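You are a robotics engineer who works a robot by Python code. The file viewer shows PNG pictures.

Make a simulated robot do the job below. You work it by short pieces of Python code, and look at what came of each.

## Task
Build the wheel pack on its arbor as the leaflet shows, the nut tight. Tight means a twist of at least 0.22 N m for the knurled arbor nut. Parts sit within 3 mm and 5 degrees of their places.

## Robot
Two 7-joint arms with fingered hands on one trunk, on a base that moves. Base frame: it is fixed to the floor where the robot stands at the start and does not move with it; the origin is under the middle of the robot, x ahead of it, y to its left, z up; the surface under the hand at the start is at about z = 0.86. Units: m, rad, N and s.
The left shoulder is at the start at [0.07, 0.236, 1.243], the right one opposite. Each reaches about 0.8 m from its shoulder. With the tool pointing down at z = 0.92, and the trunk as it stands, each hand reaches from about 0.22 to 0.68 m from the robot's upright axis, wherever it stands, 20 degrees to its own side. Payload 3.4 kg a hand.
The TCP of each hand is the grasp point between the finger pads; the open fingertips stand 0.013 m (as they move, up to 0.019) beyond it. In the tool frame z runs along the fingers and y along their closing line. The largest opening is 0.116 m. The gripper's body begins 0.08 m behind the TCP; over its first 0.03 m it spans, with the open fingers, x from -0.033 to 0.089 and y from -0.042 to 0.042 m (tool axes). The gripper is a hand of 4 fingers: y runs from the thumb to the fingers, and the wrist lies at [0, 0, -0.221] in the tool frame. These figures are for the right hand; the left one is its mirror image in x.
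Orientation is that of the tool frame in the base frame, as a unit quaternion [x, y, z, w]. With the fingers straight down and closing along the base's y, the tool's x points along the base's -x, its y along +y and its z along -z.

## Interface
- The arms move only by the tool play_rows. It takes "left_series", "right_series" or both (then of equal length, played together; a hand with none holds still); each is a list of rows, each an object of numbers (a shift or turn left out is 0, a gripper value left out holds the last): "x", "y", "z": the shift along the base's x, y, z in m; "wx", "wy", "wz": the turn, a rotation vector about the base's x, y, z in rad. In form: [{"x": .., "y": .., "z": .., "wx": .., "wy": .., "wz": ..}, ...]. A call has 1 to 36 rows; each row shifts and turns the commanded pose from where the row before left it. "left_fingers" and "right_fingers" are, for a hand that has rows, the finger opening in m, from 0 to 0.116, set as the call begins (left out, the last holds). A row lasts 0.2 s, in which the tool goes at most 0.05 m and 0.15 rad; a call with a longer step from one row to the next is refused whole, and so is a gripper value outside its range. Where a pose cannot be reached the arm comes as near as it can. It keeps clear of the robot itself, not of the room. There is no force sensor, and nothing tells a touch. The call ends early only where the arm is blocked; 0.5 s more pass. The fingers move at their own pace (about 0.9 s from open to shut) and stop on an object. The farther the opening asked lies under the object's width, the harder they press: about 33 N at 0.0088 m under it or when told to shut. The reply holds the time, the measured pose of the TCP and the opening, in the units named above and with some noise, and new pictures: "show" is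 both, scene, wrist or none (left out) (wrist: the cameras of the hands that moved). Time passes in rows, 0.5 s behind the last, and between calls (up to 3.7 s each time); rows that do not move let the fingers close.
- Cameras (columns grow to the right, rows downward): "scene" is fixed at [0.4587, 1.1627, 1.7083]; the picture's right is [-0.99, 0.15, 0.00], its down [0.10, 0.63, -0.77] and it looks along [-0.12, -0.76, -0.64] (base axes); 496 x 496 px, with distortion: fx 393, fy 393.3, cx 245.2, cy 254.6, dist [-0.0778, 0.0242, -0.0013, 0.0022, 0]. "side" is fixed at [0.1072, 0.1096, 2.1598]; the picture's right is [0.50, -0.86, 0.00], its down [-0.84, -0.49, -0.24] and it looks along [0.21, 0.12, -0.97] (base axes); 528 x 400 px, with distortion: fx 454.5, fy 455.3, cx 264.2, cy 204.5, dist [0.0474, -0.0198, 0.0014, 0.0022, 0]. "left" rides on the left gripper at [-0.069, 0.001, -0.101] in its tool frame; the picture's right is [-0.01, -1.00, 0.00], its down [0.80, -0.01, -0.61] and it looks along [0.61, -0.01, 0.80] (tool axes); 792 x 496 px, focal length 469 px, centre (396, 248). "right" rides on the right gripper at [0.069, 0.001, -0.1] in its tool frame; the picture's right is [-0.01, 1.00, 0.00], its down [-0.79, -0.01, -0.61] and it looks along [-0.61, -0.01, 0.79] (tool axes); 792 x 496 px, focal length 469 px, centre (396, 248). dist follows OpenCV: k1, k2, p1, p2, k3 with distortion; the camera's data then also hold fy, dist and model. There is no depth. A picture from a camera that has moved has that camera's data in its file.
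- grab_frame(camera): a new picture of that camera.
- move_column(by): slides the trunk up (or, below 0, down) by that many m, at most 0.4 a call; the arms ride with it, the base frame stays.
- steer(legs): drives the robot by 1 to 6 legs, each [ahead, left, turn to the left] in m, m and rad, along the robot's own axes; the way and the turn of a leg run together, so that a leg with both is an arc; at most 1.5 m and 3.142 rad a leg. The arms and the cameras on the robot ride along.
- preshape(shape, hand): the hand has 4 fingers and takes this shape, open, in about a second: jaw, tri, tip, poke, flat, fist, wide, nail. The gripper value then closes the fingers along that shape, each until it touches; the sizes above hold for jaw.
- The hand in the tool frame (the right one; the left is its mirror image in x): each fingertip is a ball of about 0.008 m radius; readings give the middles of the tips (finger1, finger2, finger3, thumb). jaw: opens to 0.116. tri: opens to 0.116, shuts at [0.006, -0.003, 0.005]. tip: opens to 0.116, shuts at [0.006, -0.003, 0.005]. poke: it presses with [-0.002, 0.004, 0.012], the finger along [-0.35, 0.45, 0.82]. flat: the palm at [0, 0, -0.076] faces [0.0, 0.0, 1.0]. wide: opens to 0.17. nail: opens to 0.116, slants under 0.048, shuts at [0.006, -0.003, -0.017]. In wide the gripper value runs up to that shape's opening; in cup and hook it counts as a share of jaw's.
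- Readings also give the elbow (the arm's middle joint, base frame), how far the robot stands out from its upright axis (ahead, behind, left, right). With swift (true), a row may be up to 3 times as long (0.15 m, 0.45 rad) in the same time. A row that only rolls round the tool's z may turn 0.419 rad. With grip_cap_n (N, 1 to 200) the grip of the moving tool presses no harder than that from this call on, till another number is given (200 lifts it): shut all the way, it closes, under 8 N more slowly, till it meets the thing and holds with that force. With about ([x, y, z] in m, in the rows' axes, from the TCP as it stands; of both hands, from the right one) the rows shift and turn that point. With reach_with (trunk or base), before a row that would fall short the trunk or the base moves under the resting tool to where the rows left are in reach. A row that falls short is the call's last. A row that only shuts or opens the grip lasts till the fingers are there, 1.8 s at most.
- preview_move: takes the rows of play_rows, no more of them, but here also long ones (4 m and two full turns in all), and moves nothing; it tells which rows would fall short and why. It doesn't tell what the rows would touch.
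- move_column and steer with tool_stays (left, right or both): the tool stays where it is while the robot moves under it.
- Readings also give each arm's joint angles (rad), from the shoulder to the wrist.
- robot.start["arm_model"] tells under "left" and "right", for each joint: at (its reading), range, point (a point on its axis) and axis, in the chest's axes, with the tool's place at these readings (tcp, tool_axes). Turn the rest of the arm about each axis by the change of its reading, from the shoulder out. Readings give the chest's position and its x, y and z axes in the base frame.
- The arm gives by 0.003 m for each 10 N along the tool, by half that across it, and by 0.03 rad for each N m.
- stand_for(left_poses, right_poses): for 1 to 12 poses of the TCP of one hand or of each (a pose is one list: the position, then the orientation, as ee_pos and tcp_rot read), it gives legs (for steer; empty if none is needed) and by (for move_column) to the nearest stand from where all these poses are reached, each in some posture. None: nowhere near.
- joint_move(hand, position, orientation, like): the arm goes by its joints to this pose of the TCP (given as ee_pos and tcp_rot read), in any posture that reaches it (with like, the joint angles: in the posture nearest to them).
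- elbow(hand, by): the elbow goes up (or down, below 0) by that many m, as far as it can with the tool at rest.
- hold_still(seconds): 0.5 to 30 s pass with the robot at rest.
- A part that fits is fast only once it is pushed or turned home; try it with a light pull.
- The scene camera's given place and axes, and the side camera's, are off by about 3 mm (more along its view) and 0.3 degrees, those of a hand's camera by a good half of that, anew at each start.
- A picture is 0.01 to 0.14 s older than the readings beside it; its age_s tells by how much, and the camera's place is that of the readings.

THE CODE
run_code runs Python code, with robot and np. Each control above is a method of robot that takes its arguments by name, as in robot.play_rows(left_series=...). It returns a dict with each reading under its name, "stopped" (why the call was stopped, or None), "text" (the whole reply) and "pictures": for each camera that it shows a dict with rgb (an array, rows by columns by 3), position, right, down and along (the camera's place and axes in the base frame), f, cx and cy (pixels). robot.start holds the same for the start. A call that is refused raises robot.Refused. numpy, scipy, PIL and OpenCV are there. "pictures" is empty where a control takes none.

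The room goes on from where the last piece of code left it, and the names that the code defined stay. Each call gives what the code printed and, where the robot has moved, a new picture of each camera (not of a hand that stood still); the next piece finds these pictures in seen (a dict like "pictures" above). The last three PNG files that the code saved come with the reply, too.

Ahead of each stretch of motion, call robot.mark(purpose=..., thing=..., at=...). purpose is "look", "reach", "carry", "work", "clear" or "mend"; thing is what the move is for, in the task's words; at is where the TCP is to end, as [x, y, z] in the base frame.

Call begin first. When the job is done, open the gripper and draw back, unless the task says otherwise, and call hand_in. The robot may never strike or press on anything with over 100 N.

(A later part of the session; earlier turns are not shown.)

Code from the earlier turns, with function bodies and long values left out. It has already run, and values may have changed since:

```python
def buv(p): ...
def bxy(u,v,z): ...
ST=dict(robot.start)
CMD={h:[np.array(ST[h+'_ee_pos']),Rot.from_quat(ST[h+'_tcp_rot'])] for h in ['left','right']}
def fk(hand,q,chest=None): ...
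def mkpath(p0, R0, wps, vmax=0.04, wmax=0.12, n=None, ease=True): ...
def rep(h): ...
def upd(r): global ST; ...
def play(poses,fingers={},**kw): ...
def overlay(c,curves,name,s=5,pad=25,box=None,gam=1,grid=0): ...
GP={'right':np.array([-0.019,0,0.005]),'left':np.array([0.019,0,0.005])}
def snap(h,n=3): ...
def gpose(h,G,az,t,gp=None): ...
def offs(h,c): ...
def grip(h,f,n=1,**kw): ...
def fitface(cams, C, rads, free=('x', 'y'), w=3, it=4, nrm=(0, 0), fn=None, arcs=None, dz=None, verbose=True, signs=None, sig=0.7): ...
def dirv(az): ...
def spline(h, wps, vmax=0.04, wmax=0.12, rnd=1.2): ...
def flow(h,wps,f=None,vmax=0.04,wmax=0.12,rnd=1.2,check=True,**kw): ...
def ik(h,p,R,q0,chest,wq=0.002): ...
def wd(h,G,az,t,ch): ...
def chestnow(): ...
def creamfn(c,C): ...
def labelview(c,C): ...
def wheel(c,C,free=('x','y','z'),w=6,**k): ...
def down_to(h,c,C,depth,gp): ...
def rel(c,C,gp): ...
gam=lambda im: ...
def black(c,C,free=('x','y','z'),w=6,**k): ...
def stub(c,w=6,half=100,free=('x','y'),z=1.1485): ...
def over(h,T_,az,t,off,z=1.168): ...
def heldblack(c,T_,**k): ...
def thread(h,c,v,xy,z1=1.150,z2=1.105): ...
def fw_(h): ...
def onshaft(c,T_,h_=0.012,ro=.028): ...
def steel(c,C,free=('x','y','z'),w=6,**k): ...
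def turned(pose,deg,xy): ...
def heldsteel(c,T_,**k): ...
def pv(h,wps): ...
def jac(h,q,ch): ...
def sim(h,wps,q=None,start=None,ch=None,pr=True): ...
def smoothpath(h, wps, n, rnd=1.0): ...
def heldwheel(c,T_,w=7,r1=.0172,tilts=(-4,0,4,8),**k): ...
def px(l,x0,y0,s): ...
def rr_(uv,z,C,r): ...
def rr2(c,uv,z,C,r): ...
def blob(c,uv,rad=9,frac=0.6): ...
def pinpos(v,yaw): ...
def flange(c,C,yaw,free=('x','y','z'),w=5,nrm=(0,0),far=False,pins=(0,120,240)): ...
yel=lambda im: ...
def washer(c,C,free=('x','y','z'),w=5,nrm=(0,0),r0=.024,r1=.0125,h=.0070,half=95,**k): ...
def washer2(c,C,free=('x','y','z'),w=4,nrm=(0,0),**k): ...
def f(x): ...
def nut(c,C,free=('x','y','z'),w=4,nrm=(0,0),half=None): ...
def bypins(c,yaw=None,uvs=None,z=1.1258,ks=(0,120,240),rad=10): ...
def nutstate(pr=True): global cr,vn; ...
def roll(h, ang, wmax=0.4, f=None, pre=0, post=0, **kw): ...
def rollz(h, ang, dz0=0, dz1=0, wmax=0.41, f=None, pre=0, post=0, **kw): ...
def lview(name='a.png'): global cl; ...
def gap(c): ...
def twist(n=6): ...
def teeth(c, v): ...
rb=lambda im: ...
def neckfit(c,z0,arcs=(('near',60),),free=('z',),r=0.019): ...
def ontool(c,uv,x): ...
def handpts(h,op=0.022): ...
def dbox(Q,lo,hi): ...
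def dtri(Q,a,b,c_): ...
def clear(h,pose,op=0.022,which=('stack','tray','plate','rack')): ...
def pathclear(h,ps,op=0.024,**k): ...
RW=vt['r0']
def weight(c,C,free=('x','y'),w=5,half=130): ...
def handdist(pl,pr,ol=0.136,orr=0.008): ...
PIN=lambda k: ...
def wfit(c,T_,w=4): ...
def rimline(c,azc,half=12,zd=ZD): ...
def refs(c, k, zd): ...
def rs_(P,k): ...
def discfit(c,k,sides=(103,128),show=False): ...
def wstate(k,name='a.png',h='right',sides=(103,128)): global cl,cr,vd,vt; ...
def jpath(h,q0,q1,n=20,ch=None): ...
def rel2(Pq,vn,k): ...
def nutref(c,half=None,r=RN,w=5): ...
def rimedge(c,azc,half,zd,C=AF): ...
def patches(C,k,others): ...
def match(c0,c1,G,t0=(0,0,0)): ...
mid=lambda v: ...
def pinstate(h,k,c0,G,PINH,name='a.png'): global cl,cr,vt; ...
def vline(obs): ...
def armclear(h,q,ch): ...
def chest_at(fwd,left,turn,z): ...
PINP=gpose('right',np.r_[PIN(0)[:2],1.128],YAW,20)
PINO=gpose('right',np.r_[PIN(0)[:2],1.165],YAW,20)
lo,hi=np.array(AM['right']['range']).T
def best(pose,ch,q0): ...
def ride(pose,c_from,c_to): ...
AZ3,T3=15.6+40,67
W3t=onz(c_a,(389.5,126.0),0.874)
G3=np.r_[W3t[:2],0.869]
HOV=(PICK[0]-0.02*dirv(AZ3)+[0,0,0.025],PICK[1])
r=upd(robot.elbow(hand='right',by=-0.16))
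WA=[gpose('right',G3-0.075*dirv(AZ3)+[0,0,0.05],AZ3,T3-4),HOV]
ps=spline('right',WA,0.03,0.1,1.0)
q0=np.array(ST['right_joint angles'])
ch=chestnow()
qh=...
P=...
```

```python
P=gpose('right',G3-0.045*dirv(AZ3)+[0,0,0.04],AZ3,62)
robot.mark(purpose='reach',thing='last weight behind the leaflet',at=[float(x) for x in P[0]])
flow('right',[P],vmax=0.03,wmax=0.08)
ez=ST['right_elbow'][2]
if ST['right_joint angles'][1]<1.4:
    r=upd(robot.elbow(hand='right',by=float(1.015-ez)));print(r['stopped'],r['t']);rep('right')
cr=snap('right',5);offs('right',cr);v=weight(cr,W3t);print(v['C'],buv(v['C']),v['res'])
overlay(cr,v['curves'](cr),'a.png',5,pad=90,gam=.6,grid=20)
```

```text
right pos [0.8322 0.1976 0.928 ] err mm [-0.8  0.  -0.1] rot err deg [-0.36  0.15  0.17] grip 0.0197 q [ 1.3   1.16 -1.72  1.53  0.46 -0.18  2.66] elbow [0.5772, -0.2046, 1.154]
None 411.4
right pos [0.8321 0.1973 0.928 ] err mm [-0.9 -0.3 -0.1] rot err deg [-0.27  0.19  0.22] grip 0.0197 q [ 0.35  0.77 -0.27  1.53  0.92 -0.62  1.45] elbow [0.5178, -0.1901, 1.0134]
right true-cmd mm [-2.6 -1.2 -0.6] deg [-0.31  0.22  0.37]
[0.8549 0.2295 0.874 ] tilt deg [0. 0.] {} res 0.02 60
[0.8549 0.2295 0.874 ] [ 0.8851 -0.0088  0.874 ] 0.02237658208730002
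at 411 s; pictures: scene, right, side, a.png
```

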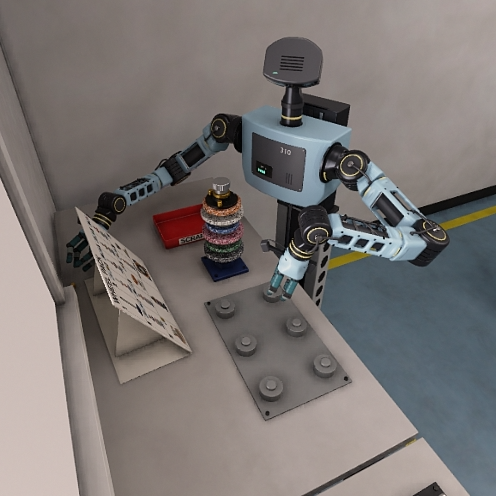

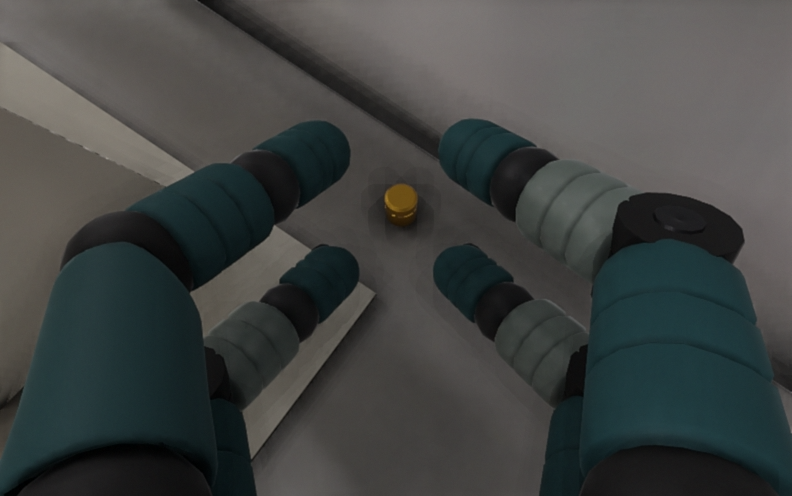

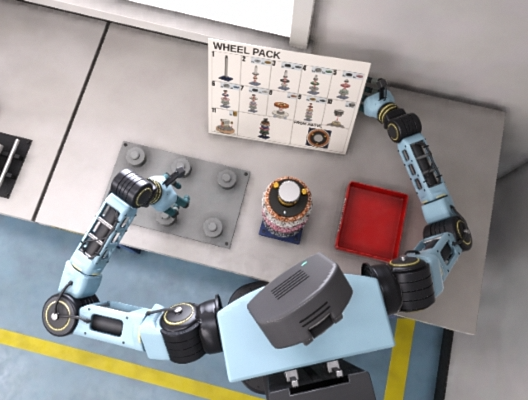

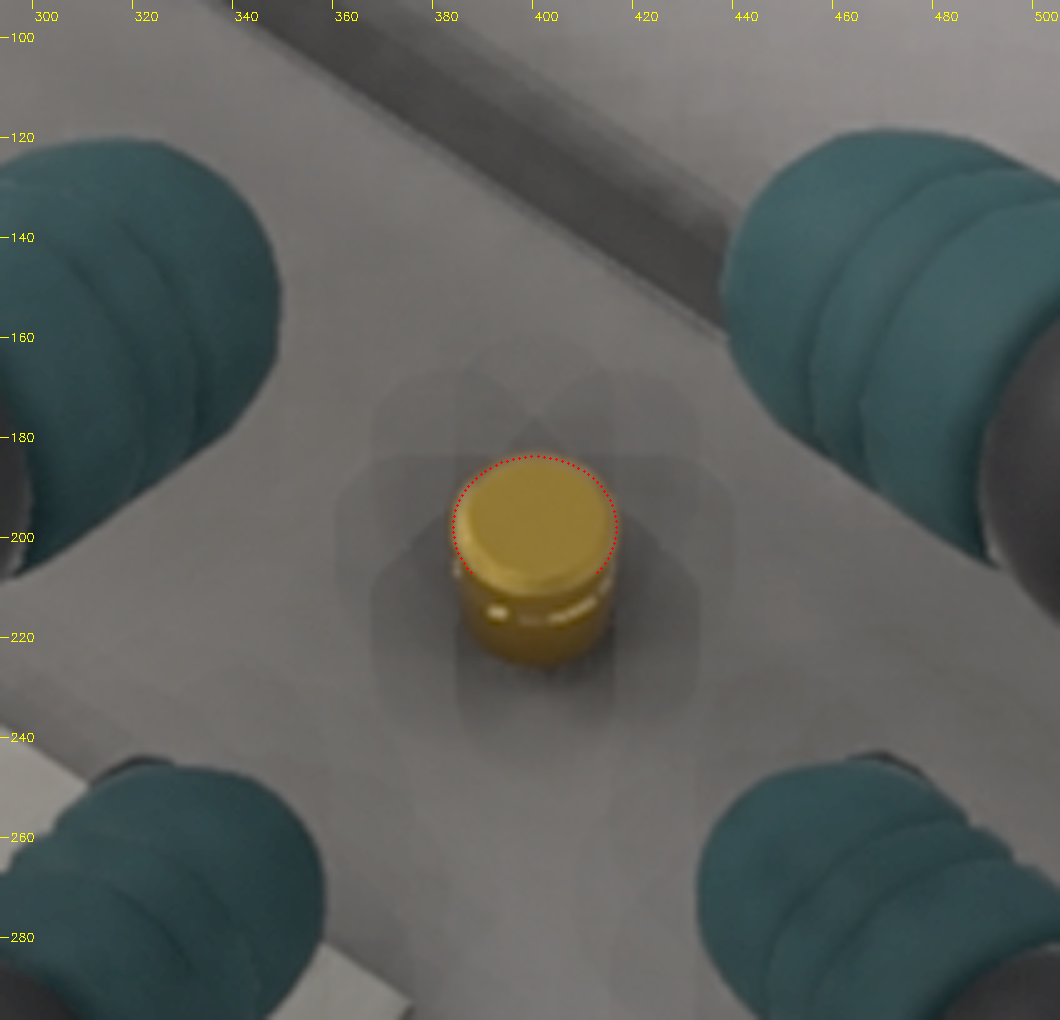

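```python
print(ST['t']);rep('right')
c_c=cr;vc3=v;off=offs('right',cr);T3=66
P=gpose('right',v['C']-0.004*dirv(AZ3)+[0,0,0.003],AZ3,T3);P=(P[0]-off,P[1])
Pm=(P[0]-0.014*dirv(AZ3)+[0,0,0.012],P[1])
print(clear('right',(P[0]+off,P[1]),0.021,which=('leaf','wall')))
robot.mark(purpose='reach',thing='last weight behind the leaflet',at=[float(x) for x in P[0]])
flow('right',[Pm,P],vmax=0.012,wmax=0.03,rnd=0.8)
cr=snap('right',6);offs('right',cr);v=weight(cr,vc3['C']);rel(cr,v['C'],GP['right'])
vz=weight(cr,v['C'],free=('x','y','z'));rel(cr,vz['C'],GP['right'])
vj=fitface([c_c,cr],v['C'],[RW],dz=[.001],arcs=[('far',130)],fn=yel,free=('x','y','z'),w=5);rel(cr,vj['C'],GP['right'])
overlay(cr,v['curves'](cr),'a.png',5,pad=90,gam=.6,grid=20);print(np.array(ST['right_fingertips']))
```

```text
411.4
right pos [0.8321 0.1973 0.928 ] err mm [-0.9 -0.3 -0.1] rot err deg [-0.27  0.19  0.22] grip 0.0197 q [ 0.35  0.77 -0.27  1.53  0.92 -0.62  1.45] elbow [0.5178, -0.1901, 1.0134]
right true-cmd mm [-2.6 -1.2 -0.6] deg [-0.31  0.22  0.37]
{'leaf': np.float64(43.6), 'wall': np.float64(3.7)}
right pos [0.8557 0.2304 0.8947] err mm [-1.2  0.4 -2.3] rot err deg [0.01 0.14 0.36] grip 0.0197 q [ 0.47  0.65 -0.36  1.26  1.06 -0.45  1.21] elbow [0.5209, -0.149, 1.0093]
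right true-cmd mm [-1.8 -0.3 -2.5] deg [0.11 0.12 0.41]
[0.8562 0.2297 0.874 ] tilt deg [0. 0.] {} res 0.02 60
part rel. to pinch: fwd 3.8  y 0.9  up -1.1 mm
[0.8567 0.2304 0.8725] tilt deg [0. 0.] {} res 0.03 60
part rel. to pinch: fwd 4.6  y 0.9  up -2.6 mm
[0.8592 0.2351 0.8629] tilt deg [0. 0.] {} res 0.27 120
part rel. to pinch: fwd 9.9  y 0.4  up -12.2 mm
[[ 0.0196  0.0181  0.0044]
 [-0.0184  0.0189  0.0045]
 [-0.0186 -0.0195  0.0045]
 [ 0.0172 -0.0193  0.005 ]]
at 413 s; pictures: scene, right, side, a.png
```

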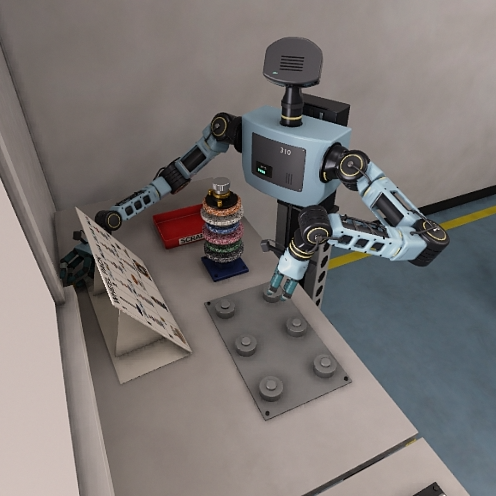

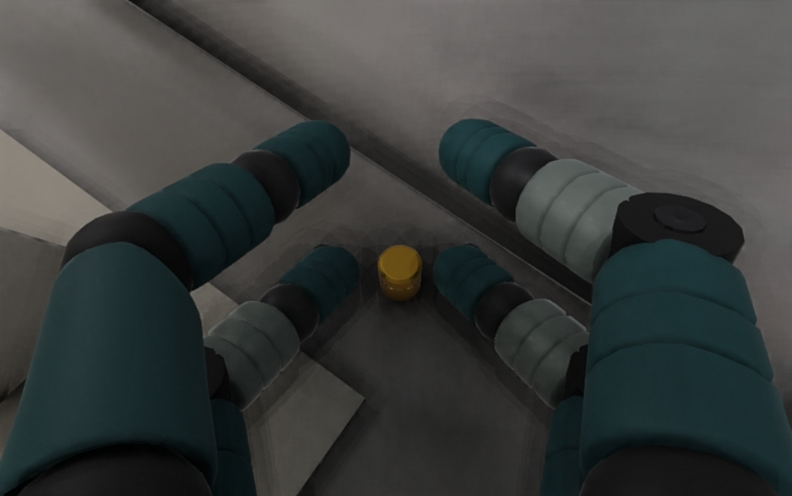

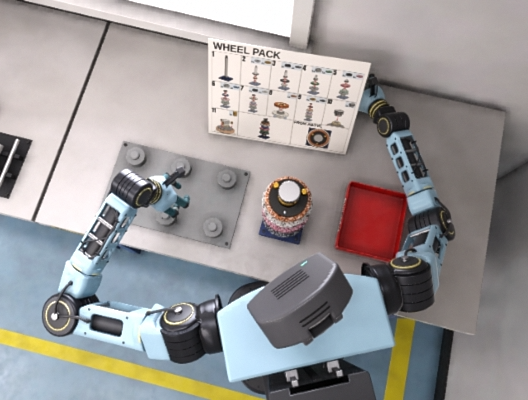

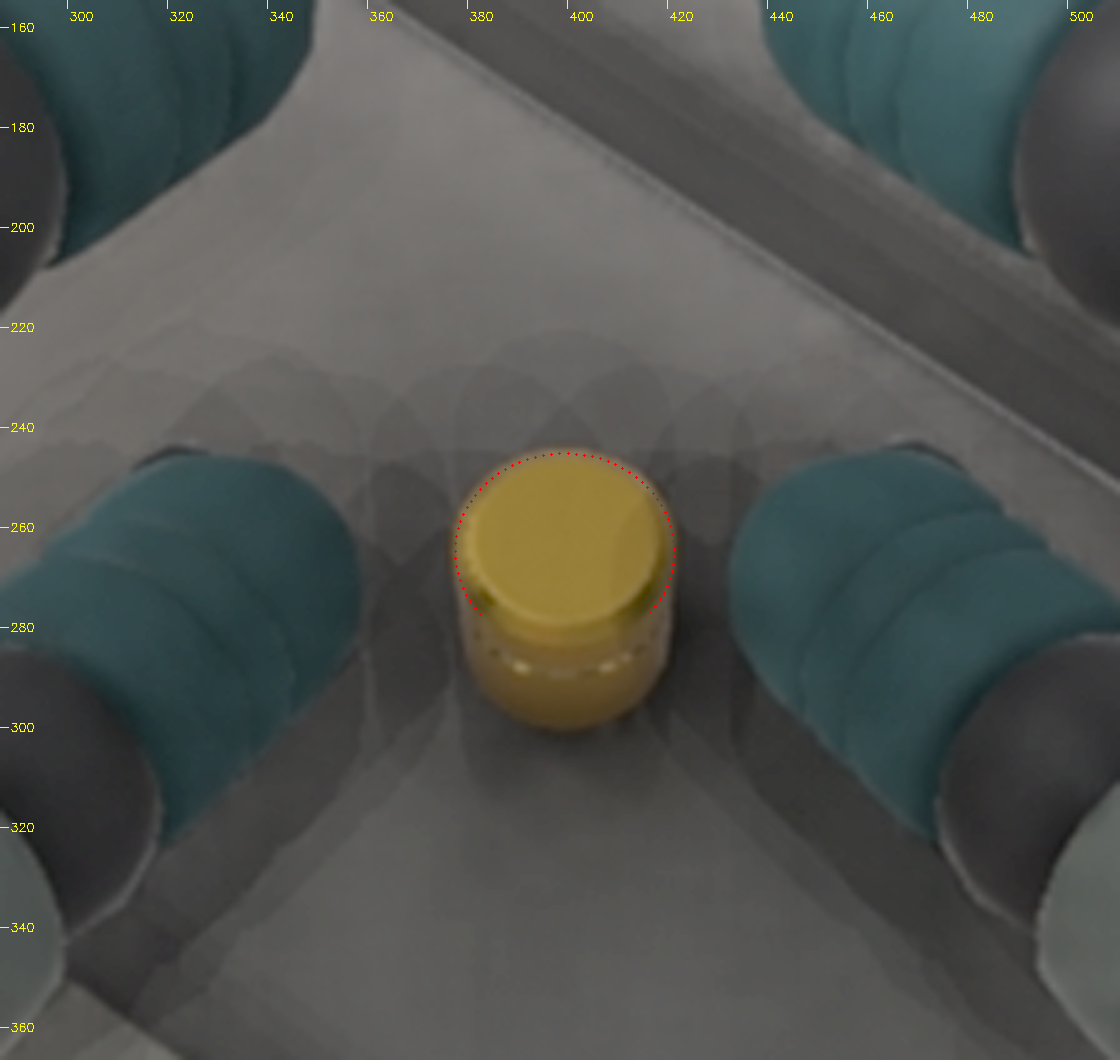

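```python
v=weight(cr,np.r_[vz['C'][:2],0.873]);P=down_to('right',cr,v['C'],0.0046,GP['right'])
robot.mark(purpose='reach',thing='last weight behind the leaflet',at=[float(x) for x in P[0]])
play({'right':mkpath(*CMD['right'],[P],n=3)})
cr=snap('right',6);offs('right',cr);v=weight(cr,v['C']);rel(cr,v['C'],GP['right'])
vz=weight(cr,v['C'],free=('x','y','z'));rel(cr,vz['C'],GP['right'])
overlay(cr,v['curves'](cr),'a.png',5,pad=90,gam=.6,grid=20);print(np.array(ST['right_fingertips']))
```

```text
[0.8565 0.2302 0.873 ] tilt deg [0. 0.] {} res 0.02 60
right pos [0.8604 0.2323 0.8898] err mm [ 0.3 -0.8 -0.5] rot err deg [-0.05  0.18  0.17] grip 0.0197 q [ 0.49  0.63 -0.38  1.21  1.09 -0.43  1.16] elbow [0.5213, -0.1435, 1.0082]
right true-cmd mm [-2.1 -1.3 -2.9] deg [-0.05  0.18  0.4 ]
[0.8549 0.2292 0.873 ] tilt deg [0. 0.] {} res 0.02 60
part rel. to pinch: fwd -0.8  y -1.1  up 5.0 mm
[0.8552 0.2298 0.8717] tilt deg [0. 0.] {} res 0.04 60
part rel. to pinch: fwd -0.1  y -1.1  up 3.7 mm
[[ 0.0196  0.0181  0.0044]
 [-0.0184  0.0189  0.0045]
 [-0.0186 -0.0195  0.0045]
 [ 0.0172 -0.0193  0.005 ]]
at 414 s; pictures: scene, right, side, a.png
```

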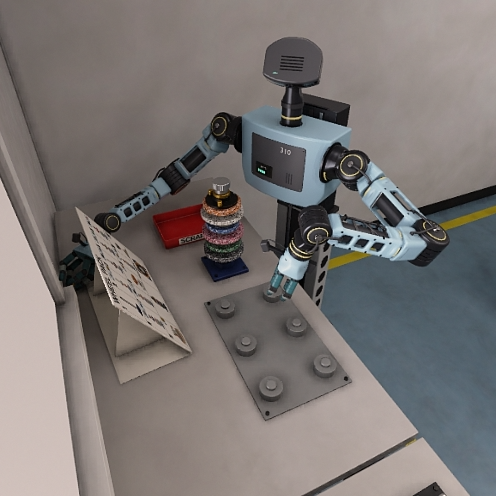

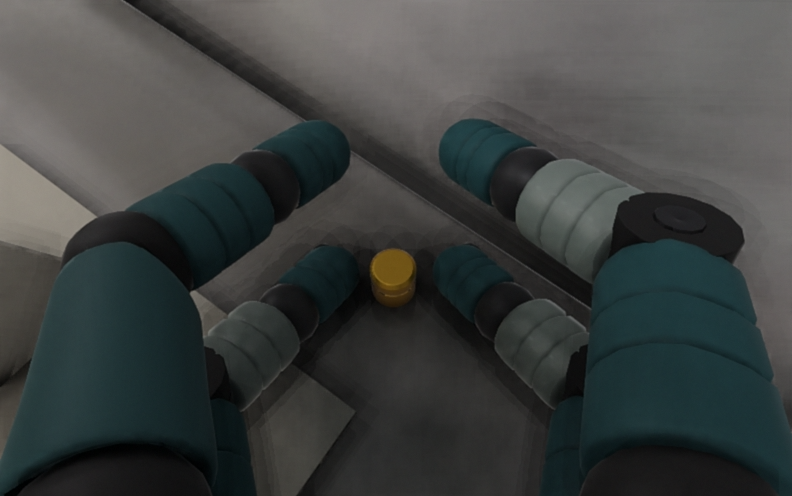

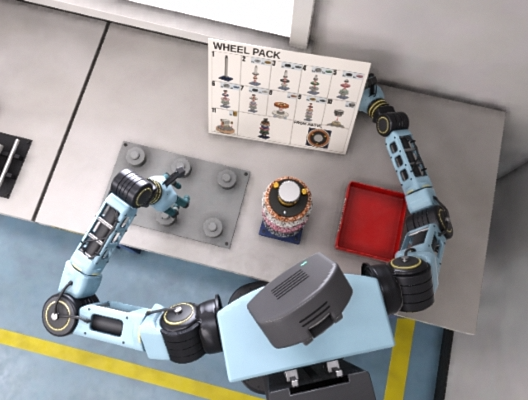

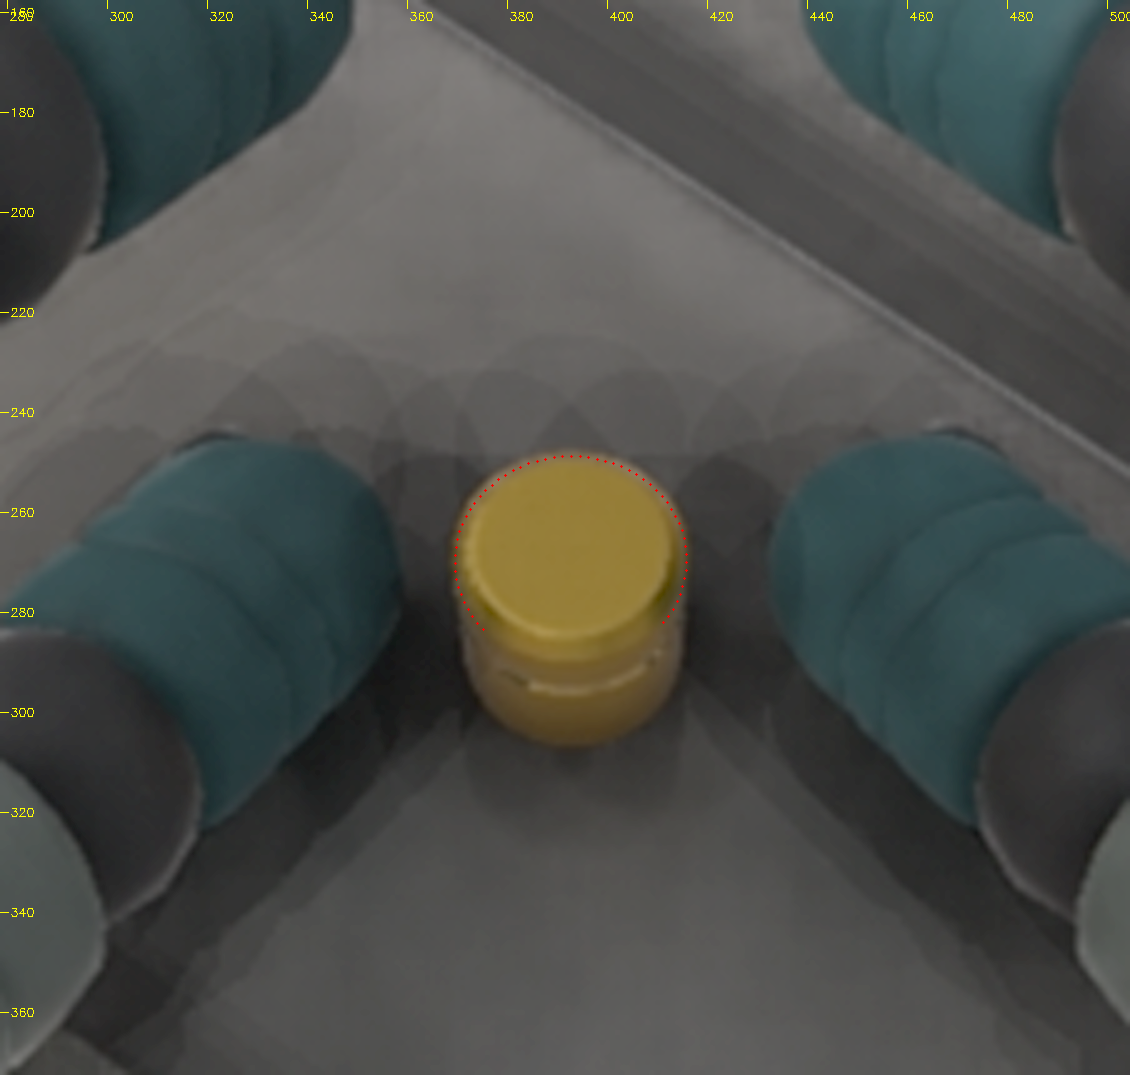

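```python
robot.mark(purpose='reach',thing='last weight behind the leaflet',at=[float(x) for x in CMD['right'][0]])
p,R=CMD['right'];P=(p+R.apply([0,-0.0005,0])+[0,0,-0.0003],R)
play({'right':[P]*3},{'right':0.003},grip_cap_n=14);print(np.array(ST['right_fingertips']))
cr=snap('right',5);vt=wfit(cr,v['T'])
overlay(cr,vt['curves'](cr),'a.png',6,box=(310,200,480,350),gam=.6,grid=20)
```

```text
right pos [0.8604 0.2324 0.8896] err mm [ 0.7 -1.  -0.4] rot err deg [-0.02  0.19  0.31] grip 0.0088 q [ 0.49  0.63 -0.38  1.21  1.09 -0.43  1.16] elbow [0.5212, -0.1419, 1.0062]
[[ 0.0196  0.0054  0.0008]
 [-0.0188  0.0124  0.0038]
 [-0.0192 -0.0122  0.0047]
 [ 0.0179 -0.006   0.0016]]
weight top [0.8555 0.2284 0.8728] bottom [0.8554 0.2282 0.8588] bottom vs top: fwd -0.24, y 0.04 mm T [-14.94   0.08   1.91] res 0.03 0.02
at 415 s; pictures: scene, right, side, a.png
```

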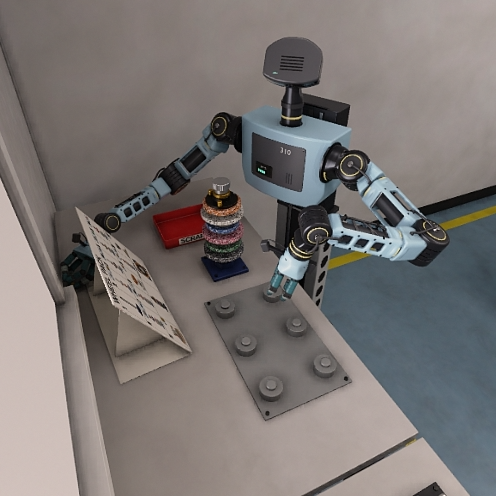

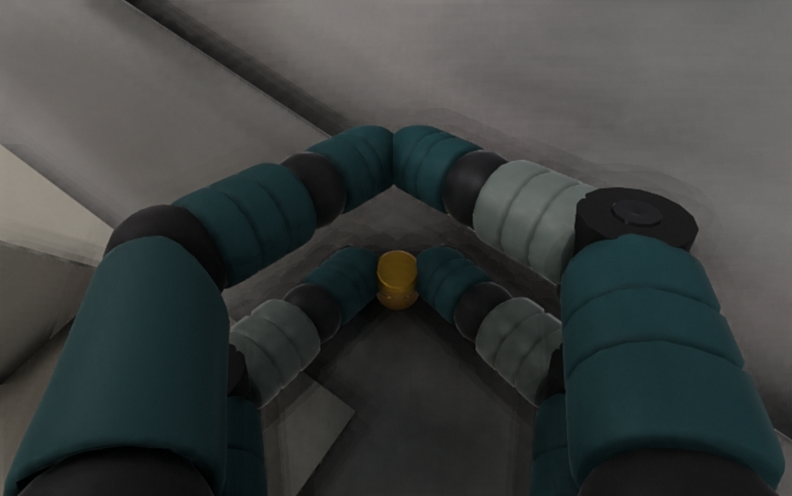

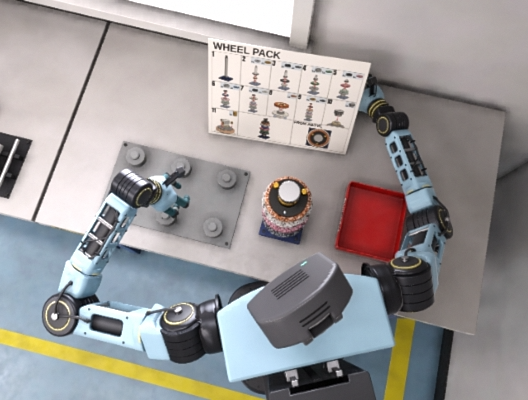

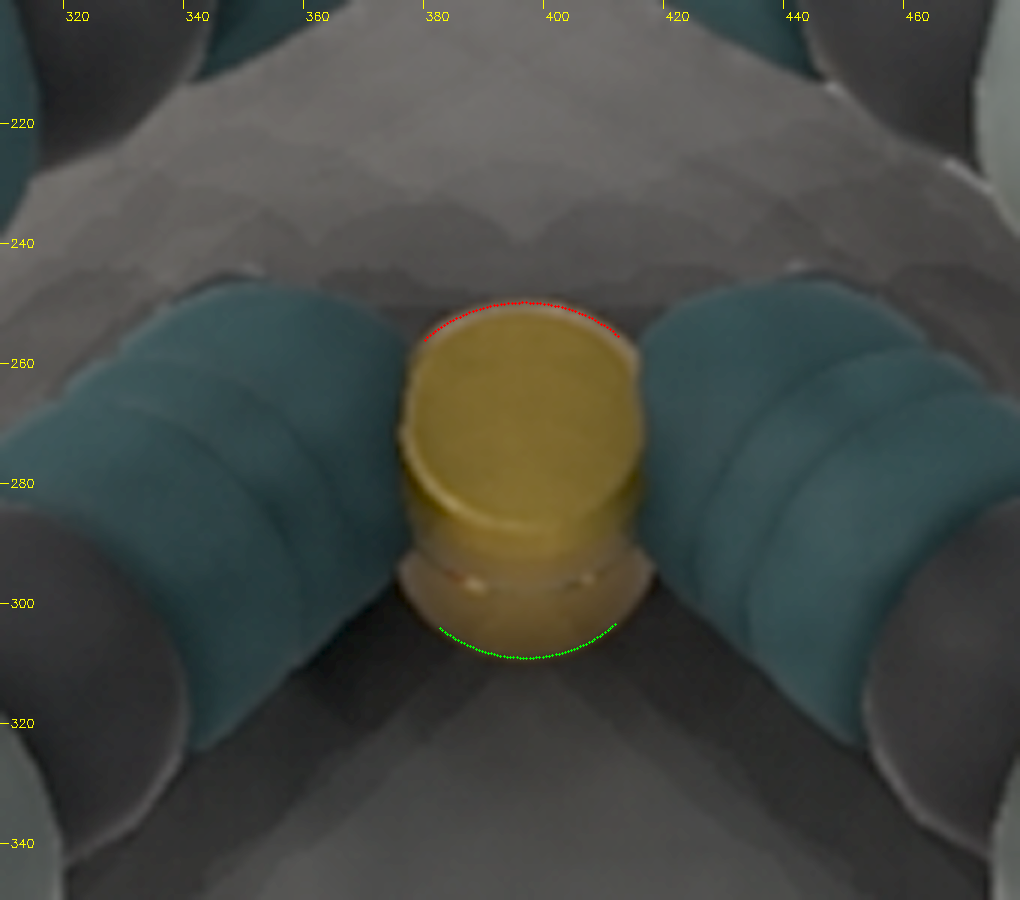

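```python
p,R=CMD['right'];GS=bxy(0.73,-0.15,0.869);PS=gpose('right',GS,AZ3,T3);pe=np.r_[PS[0][:2],p[2]]
WC=[(p+[0,0,0.012]-0.003*dirv(AZ3),R),(p+[0,0,0.022]-0.04*dirv(AZ3)-0.008*dirv(AZ3+90),R),(pe+[0,0,0.018]+0.015*dirv(AZ3),R),(pe+[0,0,0.005],R)]
q,_=sim('right',WC);print(armclear('right',q,chestnow()))
ps=smoothpath('right',WC,14,rnd=0.5);pathclear('right',ps,0.010,which=('tray','leaf','wall'));print(np.round([buv(a) for a,b in ps],3))
assert pv('right',WC)
robot.mark(purpose='carry',thing='last weight, out from behind the leaflet to regrip it',at=[float(x) for x in pe])
play({'right':ps});print(np.array(ST['right_fingertips']))
cr=snap('right',5);offs('right',cr);vt=wfit(cr,vt['T'])
overlay(cr,vt['curves'](cr),'a.png',6,box=(310,200,480,350),gam=.6,grid=20)
```

```text
[0.858 0.231 0.902] [ 0.49  0.64 -0.36  1.26  1.02 -0.46  1.24] err 0.0001 elbow [ 0.52 -0.15  1.01]
[0.844 0.196 0.912] [ 0.34  0.75 -0.29  1.44  1.02 -0.48  1.32] err 0.0005 elbow [ 0.51 -0.19  1.01]
[0.754 0.067 0.908] [-0.55  1.    0.24  1.95  1.1  -0.28  1.43] err 0.0004 elbow [ 0.44 -0.33  1.06]
[0.745 0.054 0.895] [-0.64  1.01  0.26  1.95  1.15 -0.21  1.39] err 0.0003 elbow [ 0.44 -0.33  1.07]
{'leaf': 209, 'stack': 230, 'tray': 29, 'table': 63}
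least clearance mm (row): {'tray': (34.6, 13), 'leaf': (45.2, 2), 'wall': (1.2, 0)} of 14
[[ 0.891 -0.007  0.891]
 [ 0.889 -0.008  0.895]
 [ 0.886 -0.012  0.901]
 [ 0.877 -0.023  0.907]
 [ 0.862 -0.04   0.911]
 [ 0.84  -0.059  0.911]
 [ 0.816 -0.079  0.91 ]
 [ 0.792 -0.099  0.91 ]
 [ 0.77  -0.117  0.909]
 [ 0.752 -0.131  0.908]
 [ 0.741 -0.141  0.903]
 [ 0.735 -0.146  0.898]
 [ 0.733 -0.148  0.895]
 [ 0.732 -0.148  0.895]]
right every row is in reach
right pos [0.7447 0.0536 0.8943] err mm [-0.5 -0.8 -0.7] rot err deg [-0.15  0.3   0.02] grip 0.0088 q [-0.66  1.03  0.26  1.95  1.18 -0.19  1.37] elbow [0.4367, -0.3356, 1.0704]
[[ 0.0196  0.0054  0.0008]
 [-0.0188  0.0124  0.0038]
 [-0.0192 -0.0122  0.0047]
 [ 0.0179 -0.006   0.0016]]
right true-cmd mm [-1.5 -0.9 -2.1] deg [-0.06  0.29  0.01]
weight top [0.7412 0.0494 0.8785] bottom [0.7412 0.0494 0.8645] bottom vs top: fwd 0.02, y 0.03 mm T [-15.11   0.28   1.54] res 0.01 0.00
at 419 s; pictures: scene, right, side, a.png
```

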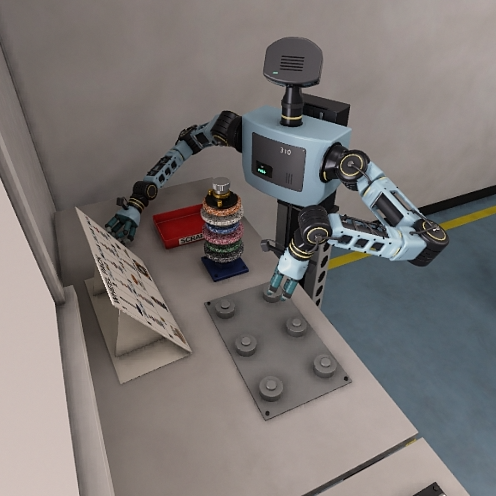

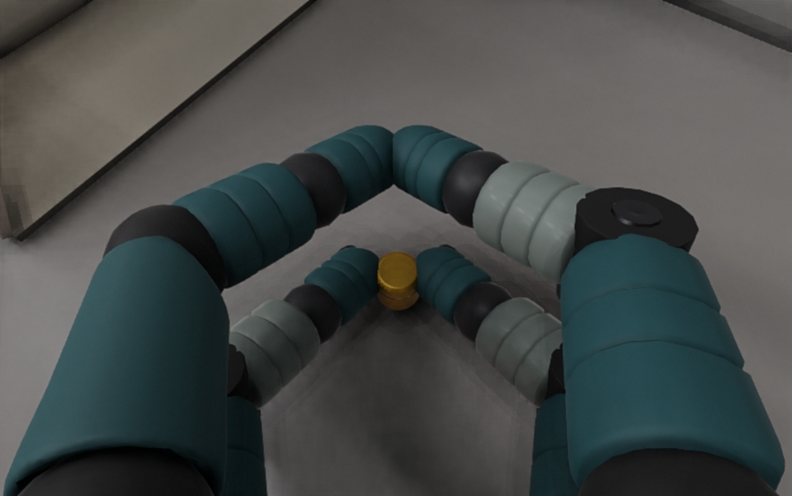

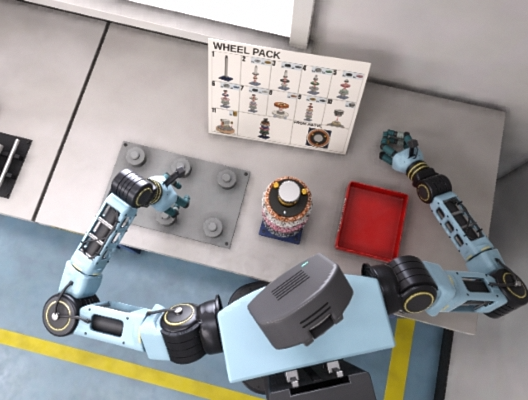

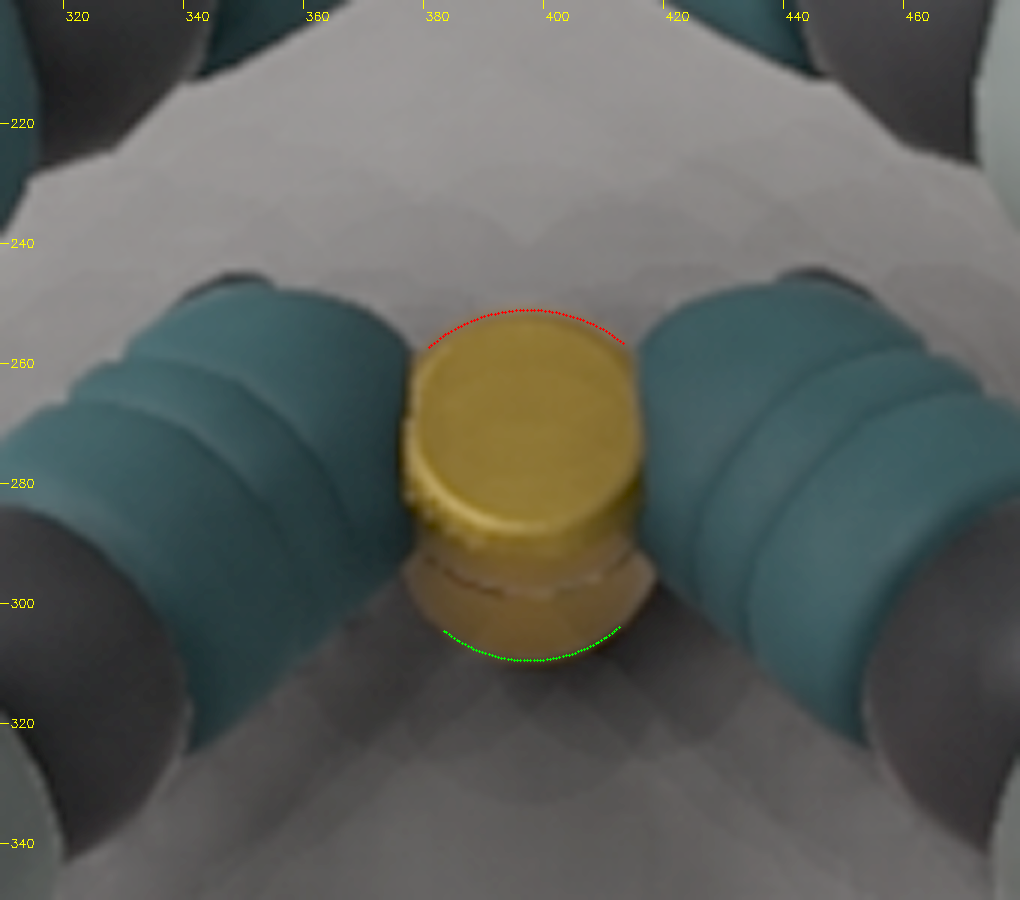

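```python
p,R=CMD['right'];P=(p+[0,0,-0.0056],R)
robot.mark(purpose='carry',thing='last weight, stood on the open bench to regrip it',at=[float(x) for x in P[0]])
play({'right':mkpath(p,R,[P],n=3)})
cr=snap('right',4);offs('right',cr);vt=wfit(cr,vt['T'])
grip('right',0.028,n=2)
cr=snap('right',5);v=weight(cr,vt['C']);rel(cr,v['C'],GP['right']);vz=weight(cr,v['C'],free=('x','y','z'));c_s=cr
overlay(cr,v['curves'](cr),'a.png',6,box=(310,200,480,350),gam=.6,grid=20)
for az2 in (70,80,90):
    print(az2);Gc=CMD['right'][0]+CMD['right'][1].apply(GP['right'])
    W=[gpose('right',Gc+[0,0,0.008*min(1,f*3)],AZ3+(az2-AZ3)*f**1.5,T3+(20-T3)*f) for f in (.33,.66,1)]
    q,st=sim('right',W)
    for dzc in (.15,.2):
        ch=chestnow();ch2=(ch[0]+[0,0,dzc],ch[1])
        q5,_=sim('right',[gpose('right',bxy(.56,-.08,1.17),130,18),gpose('right',bxy(.39,.01,1.19),185,18),PINO,PINP],q=q,start=(st[0]+[0,0,dzc],st[1]),ch=ch2)
```

```text
right pos [0.7441 0.0543 0.8882] err mm [-1.1 -0.1 -1.2] rot err deg [-0.15  0.3   0.02] grip 0.0088 q [-0.65  1.03  0.24  1.94  1.18 -0.18  1.37] elbow [0.4348, -0.334, 1.0705]
right true-cmd mm [-1.2  0.5 -0.7] deg [-0.09  0.19  0.03]
weight top [0.7415 0.0509 0.8743] bottom [0.7415 0.051  0.8603] bottom vs top: fwd 0.05, y -0.02 mm T [-15.09   0.26   1.57] res 0.01 0.02
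right pos [0.7441 0.0542 0.8879] err mm [-1.1 -0.2 -1.5] rot err deg [-0.15  0.3   0.02] grip 0.0266 q [-0.65  1.03  0.24  1.94  1.18 -0.18  1.37] elbow [0.4348, -0.334, 1.0705]
[[ 0.0191  0.0222  0.0058]
 [-0.0184  0.0221  0.0049]
 [-0.019  -0.0219  0.0038]
 [ 0.0186 -0.0222  0.0051]]
[0.741  0.0502 0.8743] tilt deg [0. 0.] {} res 0.23 60
part rel. to pinch: fwd -2.2  y 0.2  up 5.2 mm
[0.7419 0.0515 0.8714] tilt deg [0. 0.] {} res 0.02 60
70
[0.748 0.059 0.896] [-0.5   1.15  0.23  1.95  1.15 -0.55  1.53] err 0.0003 elbow [ 0.47 -0.32  1.09]
[0.749 0.063 0.893] [-0.07  1.29 -0.13  1.85  1.29 -0.85  1.49] err 0.0004 elbow [ 0.52 -0.3   1.11]
[0.749 0.067 0.889] [ 0.39  1.11 -0.39  1.68  1.22 -1.32  1.35] err 0.0003 elbow [ 0.54 -0.25  1.08]
[0.55  0.086 1.181] [ 0.62  1.15 -0.35  2.19  1.67 -1.78  0.91] err 0.0002 elbow [ 0.56 -0.24  1.26]
[0.356 0.113 1.201] [ 0.99  0.59 -0.78  2.38  1.8  -2.    0.8 ] err 0.0001 elbow [ 0.57 -0.08  1.23]
[0.326 0.184 1.176] [ 1.05  0.34 -0.97  2.11  1.64 -1.98  0.59] err 0.0002 elbow [ 0.55 -0.01  1.23]
[0.326 0.184 1.139] [ 0.98  0.38 -1.03  2.12  1.55 -1.92  0.52] err 0.0002 elbow [ 0.54 -0.03  1.21]
[0.55  0.086 1.181] [ 0.47  1.19 -0.37  2.21  1.58 -1.64  0.84] err 0.0001 elbow [ 0.55 -0.26  1.31]
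[0.356 0.113 1.201] [ 0.81  0.63 -0.81  2.41  1.6  -1.98  0.69] err 0.0001 elbow [ 0.55 -0.1   1.25]
[0.326 0.184 1.176] [ 0.89  0.36 -1.    2.12  1.47 -1.96  0.49] err 0.0002 elbow [ 0.53 -0.03  1.24]
[0.326 0.184 1.139] [ 0.83  0.39 -1.06  2.1   1.38 -1.9   0.42] err 0.0002 elbow [ 0.53 -0.04  1.23]
80
[0.747 0.059 0.896] [-0.53  1.21  0.23  1.93  1.24 -0.5   1.47] err 0.0002 elbow [ 0.48 -0.33  1.1 ]
[0.748 0.064 0.893] [-0.02  1.31 -0.17  1.81  1.41 -0.84  1.32] err 0.0005 elbow [ 0.52 -0.3   1.12]
[0.746 0.068 0.889] [ 0.43  1.11 -0.42  1.64  1.3  -1.33  1.14] err 0.0002 elbow [ 0.54 -0.24  1.09]
[0.55  0.086 1.181] [ 0.63  1.16 -0.37  2.19  1.68 -1.77  0.91] err 0.0002 elbow [ 0.56 -0.24  1.26]
[0.356 0.113 1.201] [ 0.99  0.59 -0.78  2.38  1.8  -2.    0.8 ] err 0.0001 elbow [ 0.57 -0.08  1.23]
[0.326 0.184 1.176] [ 1.04  0.33 -0.97  2.11  1.64 -1.98  0.59] err 0.0002 elbow [ 0.54 -0.01  1.23]
[0.326 0.184 1.139] [ 0.97  0.38 -1.03  2.12  1.55 -1.92  0.52] err 0.0002 elbow [ 0.54 -0.03  1.21]
[0.55  0.086 1.181] [ 0.48  1.2  -0.39  2.21  1.59 -1.63  0.84] err 0.0001 elbow [ 0.55 -0.26  1.31]
[0.356 0.113 1.201] [ 0.82  0.63 -0.82  2.41  1.61 -1.97  0.69] err 0.0001 elbow [ 0.56 -0.1   1.25]
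[0.326 0.184 1.176] [ 0.9   0.36 -1.01  2.12  1.48 -1.95  0.49] err 0.0002 elbow [ 0.53 -0.03  1.24]
[0.326 0.184 1.139] [ 0.84  0.4  -1.07  2.1   1.39 -1.89  0.42] err 0.0002 elbow [ 0.53 -0.04  1.23]
90
[0.747 0.059 0.896] [-0.56  1.27  0.23  1.91  1.34 -0.46  1.4 ] err 0.0002 elbow [ 0.49 -0.33  1.12]
[0.747 0.064 0.893] [ 0.03  1.31 -0.21  1.77  1.51 -0.86  1.16] err 0.0004 elbow [ 0.52 -0.29  1.12]
[0.743 0.068 0.889] [ 0.48  1.1  -0.45  1.59  1.36 -1.36  0.94] err 0.0001 elbow [ 0.55 -0.24  1.09]
[0.55  0.086 1.181] [ 0.65  1.17 -0.38  2.19  1.69 -1.76  0.91] err 0.0003 elbow [ 0.56 -0.24  1.27]
[0.356 0.113 1.201] [ 0.99  0.59 -0.78  2.38  1.8  -2.    0.8 ] err 0.0001 elbow [ 0.57 -0.08  1.23]
[0.326 0.184 1.176] [ 1.04  0.33 -0.97  2.11  1.64 -1.98  0.59] err 0.0002 elbow [ 0.54 -0.01  1.22]
[0.326 0.184 1.139] [ 0.97  0.38 -1.03  2.12  1.55 -1.93  0.52] err 0.0002 elbow [ 0.54 -0.03  1.21]
[0.55  0.086 1.181] [ 0.5   1.21 -0.41  2.21  1.6  -1.62  0.84] err 0.0002 elbow [ 0.55 -0.26  1.31]
[0.356 0.113 1.201] [ 0.83  0.64 -0.82  2.41  1.61 -1.96  0.69] err 0.0001 elbow [ 0.56 -0.1   1.25]
[0.326 0.184 1.176] [ 0.91  0.37 -1.01  2.12  1.48 -1.95  0.49] err 0.0002 elbow [ 0.53 -0.03  1.24]
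[0.326 0.184 1.139] [ 0.85  0.4  -1.07  2.1   1.39 -1.88  0.42] err 0.0002 elbow [ 0.53 -0.04  1.23]
at 421 s; pictures: scene, right, side, a.png
```

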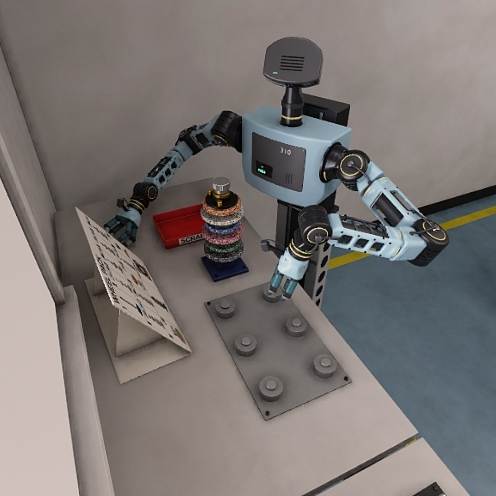

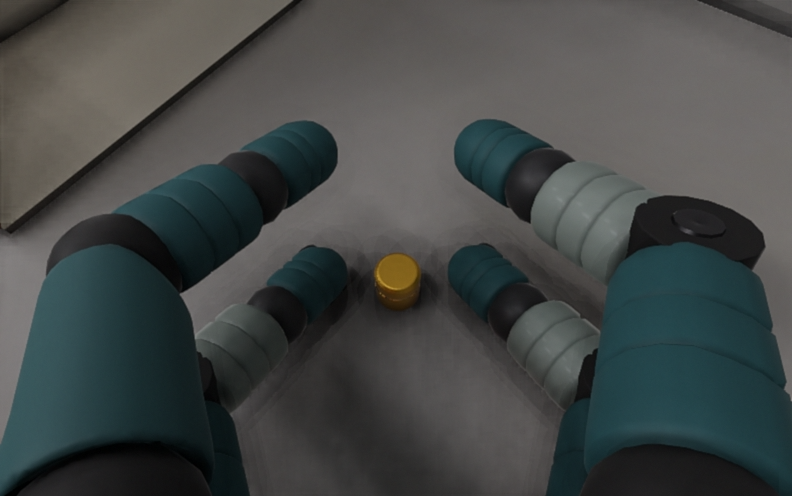

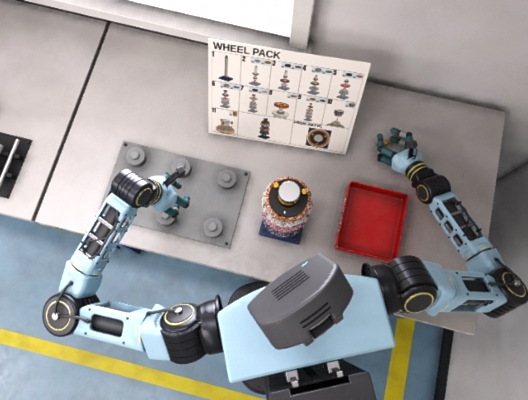

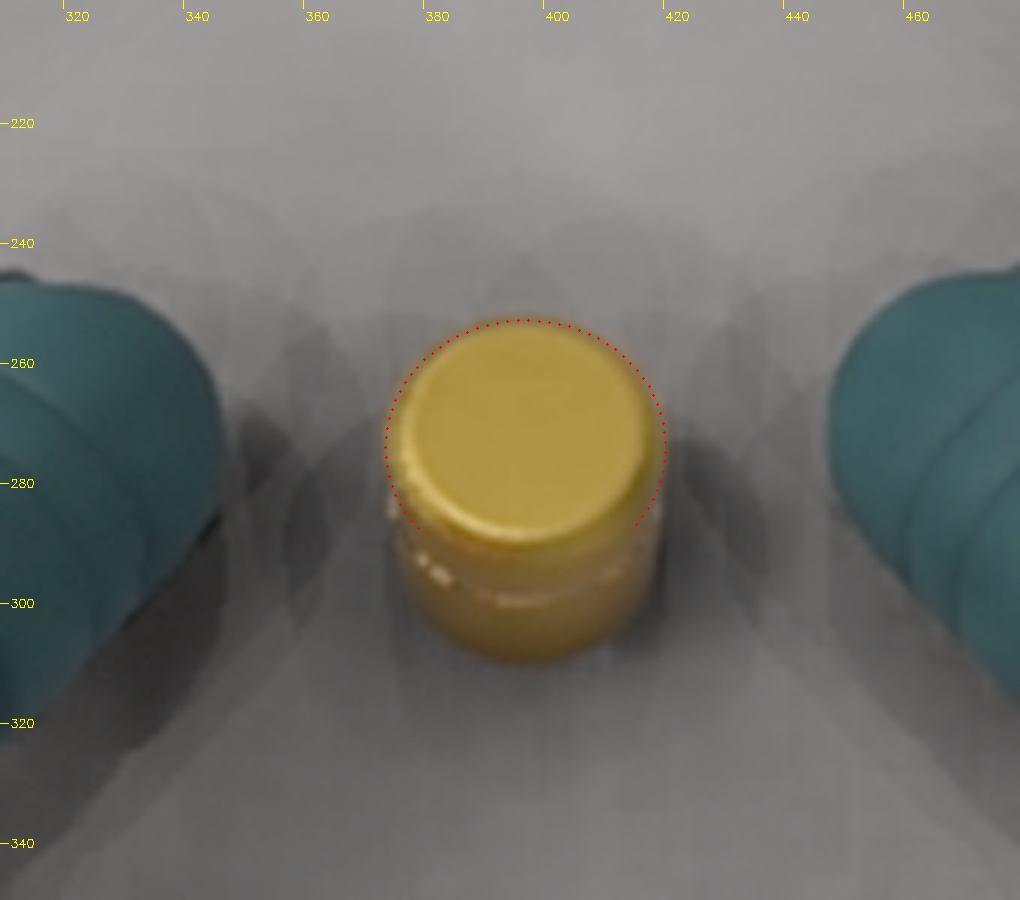

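```python
off=offs('right',cr);Cw=np.r_[vz['C'][:2]-0.0004*dirv(AZ3)[:2],0.8725];AZ4,T4=80,17
Gc=CMD['right'][0]+CMD['right'][1].apply(GP['right']);Ge=Cw-off+[0,0,0.002]
n=11;uu=np.arange(1,n+1)/n;ss=uu-np.sin(2*np.pi*uu)/(2*np.pi)*0.6
ps=[gpose('right',Gc+(Ge-Gc)*min(1,s*3)+[0,0,0.004*np.sin(np.pi*s)],AZ3+(AZ4-AZ3)*s**1.5,T3+(T4-T3)*s) for s in ss]
pathclear('right',ps,0.028,which=('tray','leaf'));assert pv('right',ps)
robot.mark(purpose='reach',thing='last weight, steeper grip',at=[float(x) for x in ps[-1][0]])
play({'right':ps})
cr=snap('right',6);offs('right',cr);v=weight(cr,Cw);rel(cr,v['C'],GP['right'])
vz=weight(cr,v['C'],free=('x','y','z'));rel(cr,vz['C'],GP['right'])
vj=fitface([c_s,cr],v['C'],[RW],dz=[.001],arcs=[('far',130)],fn=yel,free=('x','y','z'),w=5);rel(cr,vj['C'],GP['right'])
overlay(cr,v['curves'](cr),'a.png',6,box=(310,200,480,350),gam=.6,grid=20)
```

```text
right true-cmd mm [-1.3  0.4 -1. ] deg [-0.12  0.21  0.04]
least clearance mm (row): {'tray': (36.4, 0), 'leaf': (46.5, 10)} of 11
right every row is in reach
right pos [0.7444 0.0669 0.8857] err mm [-1.4 -0.3 -0.1] rot err deg [0.25 0.23 0.11] grip 0.0272 q [ 0.46  1.1  -0.45  1.63  1.28 -1.37  1.15] elbow [0.5422, -0.2392, 1.0854]
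right true-cmd mm [-0.5 -0.5 -0.8] deg [0.15 0.21 0.13]
[0.7419 0.0486 0.8725] tilt deg [0. 0.] {} res 0.13 60
part rel. to pinch: fwd -1.8  y -0.2  up -2.2 mm
[0.742  0.0492 0.8738] tilt deg [0. 0.] {} res 0.02 60
part rel. to pinch: fwd -1.2  y -0.2  up -0.9 mm
[0.742  0.0497 0.8746] tilt deg [0. 0.] {} res 0.52 120
part rel. to pinch: fwd -0.7  y -0.3  up -0.0 mm
at 424 s; pictures: scene, right, side, a.png
```

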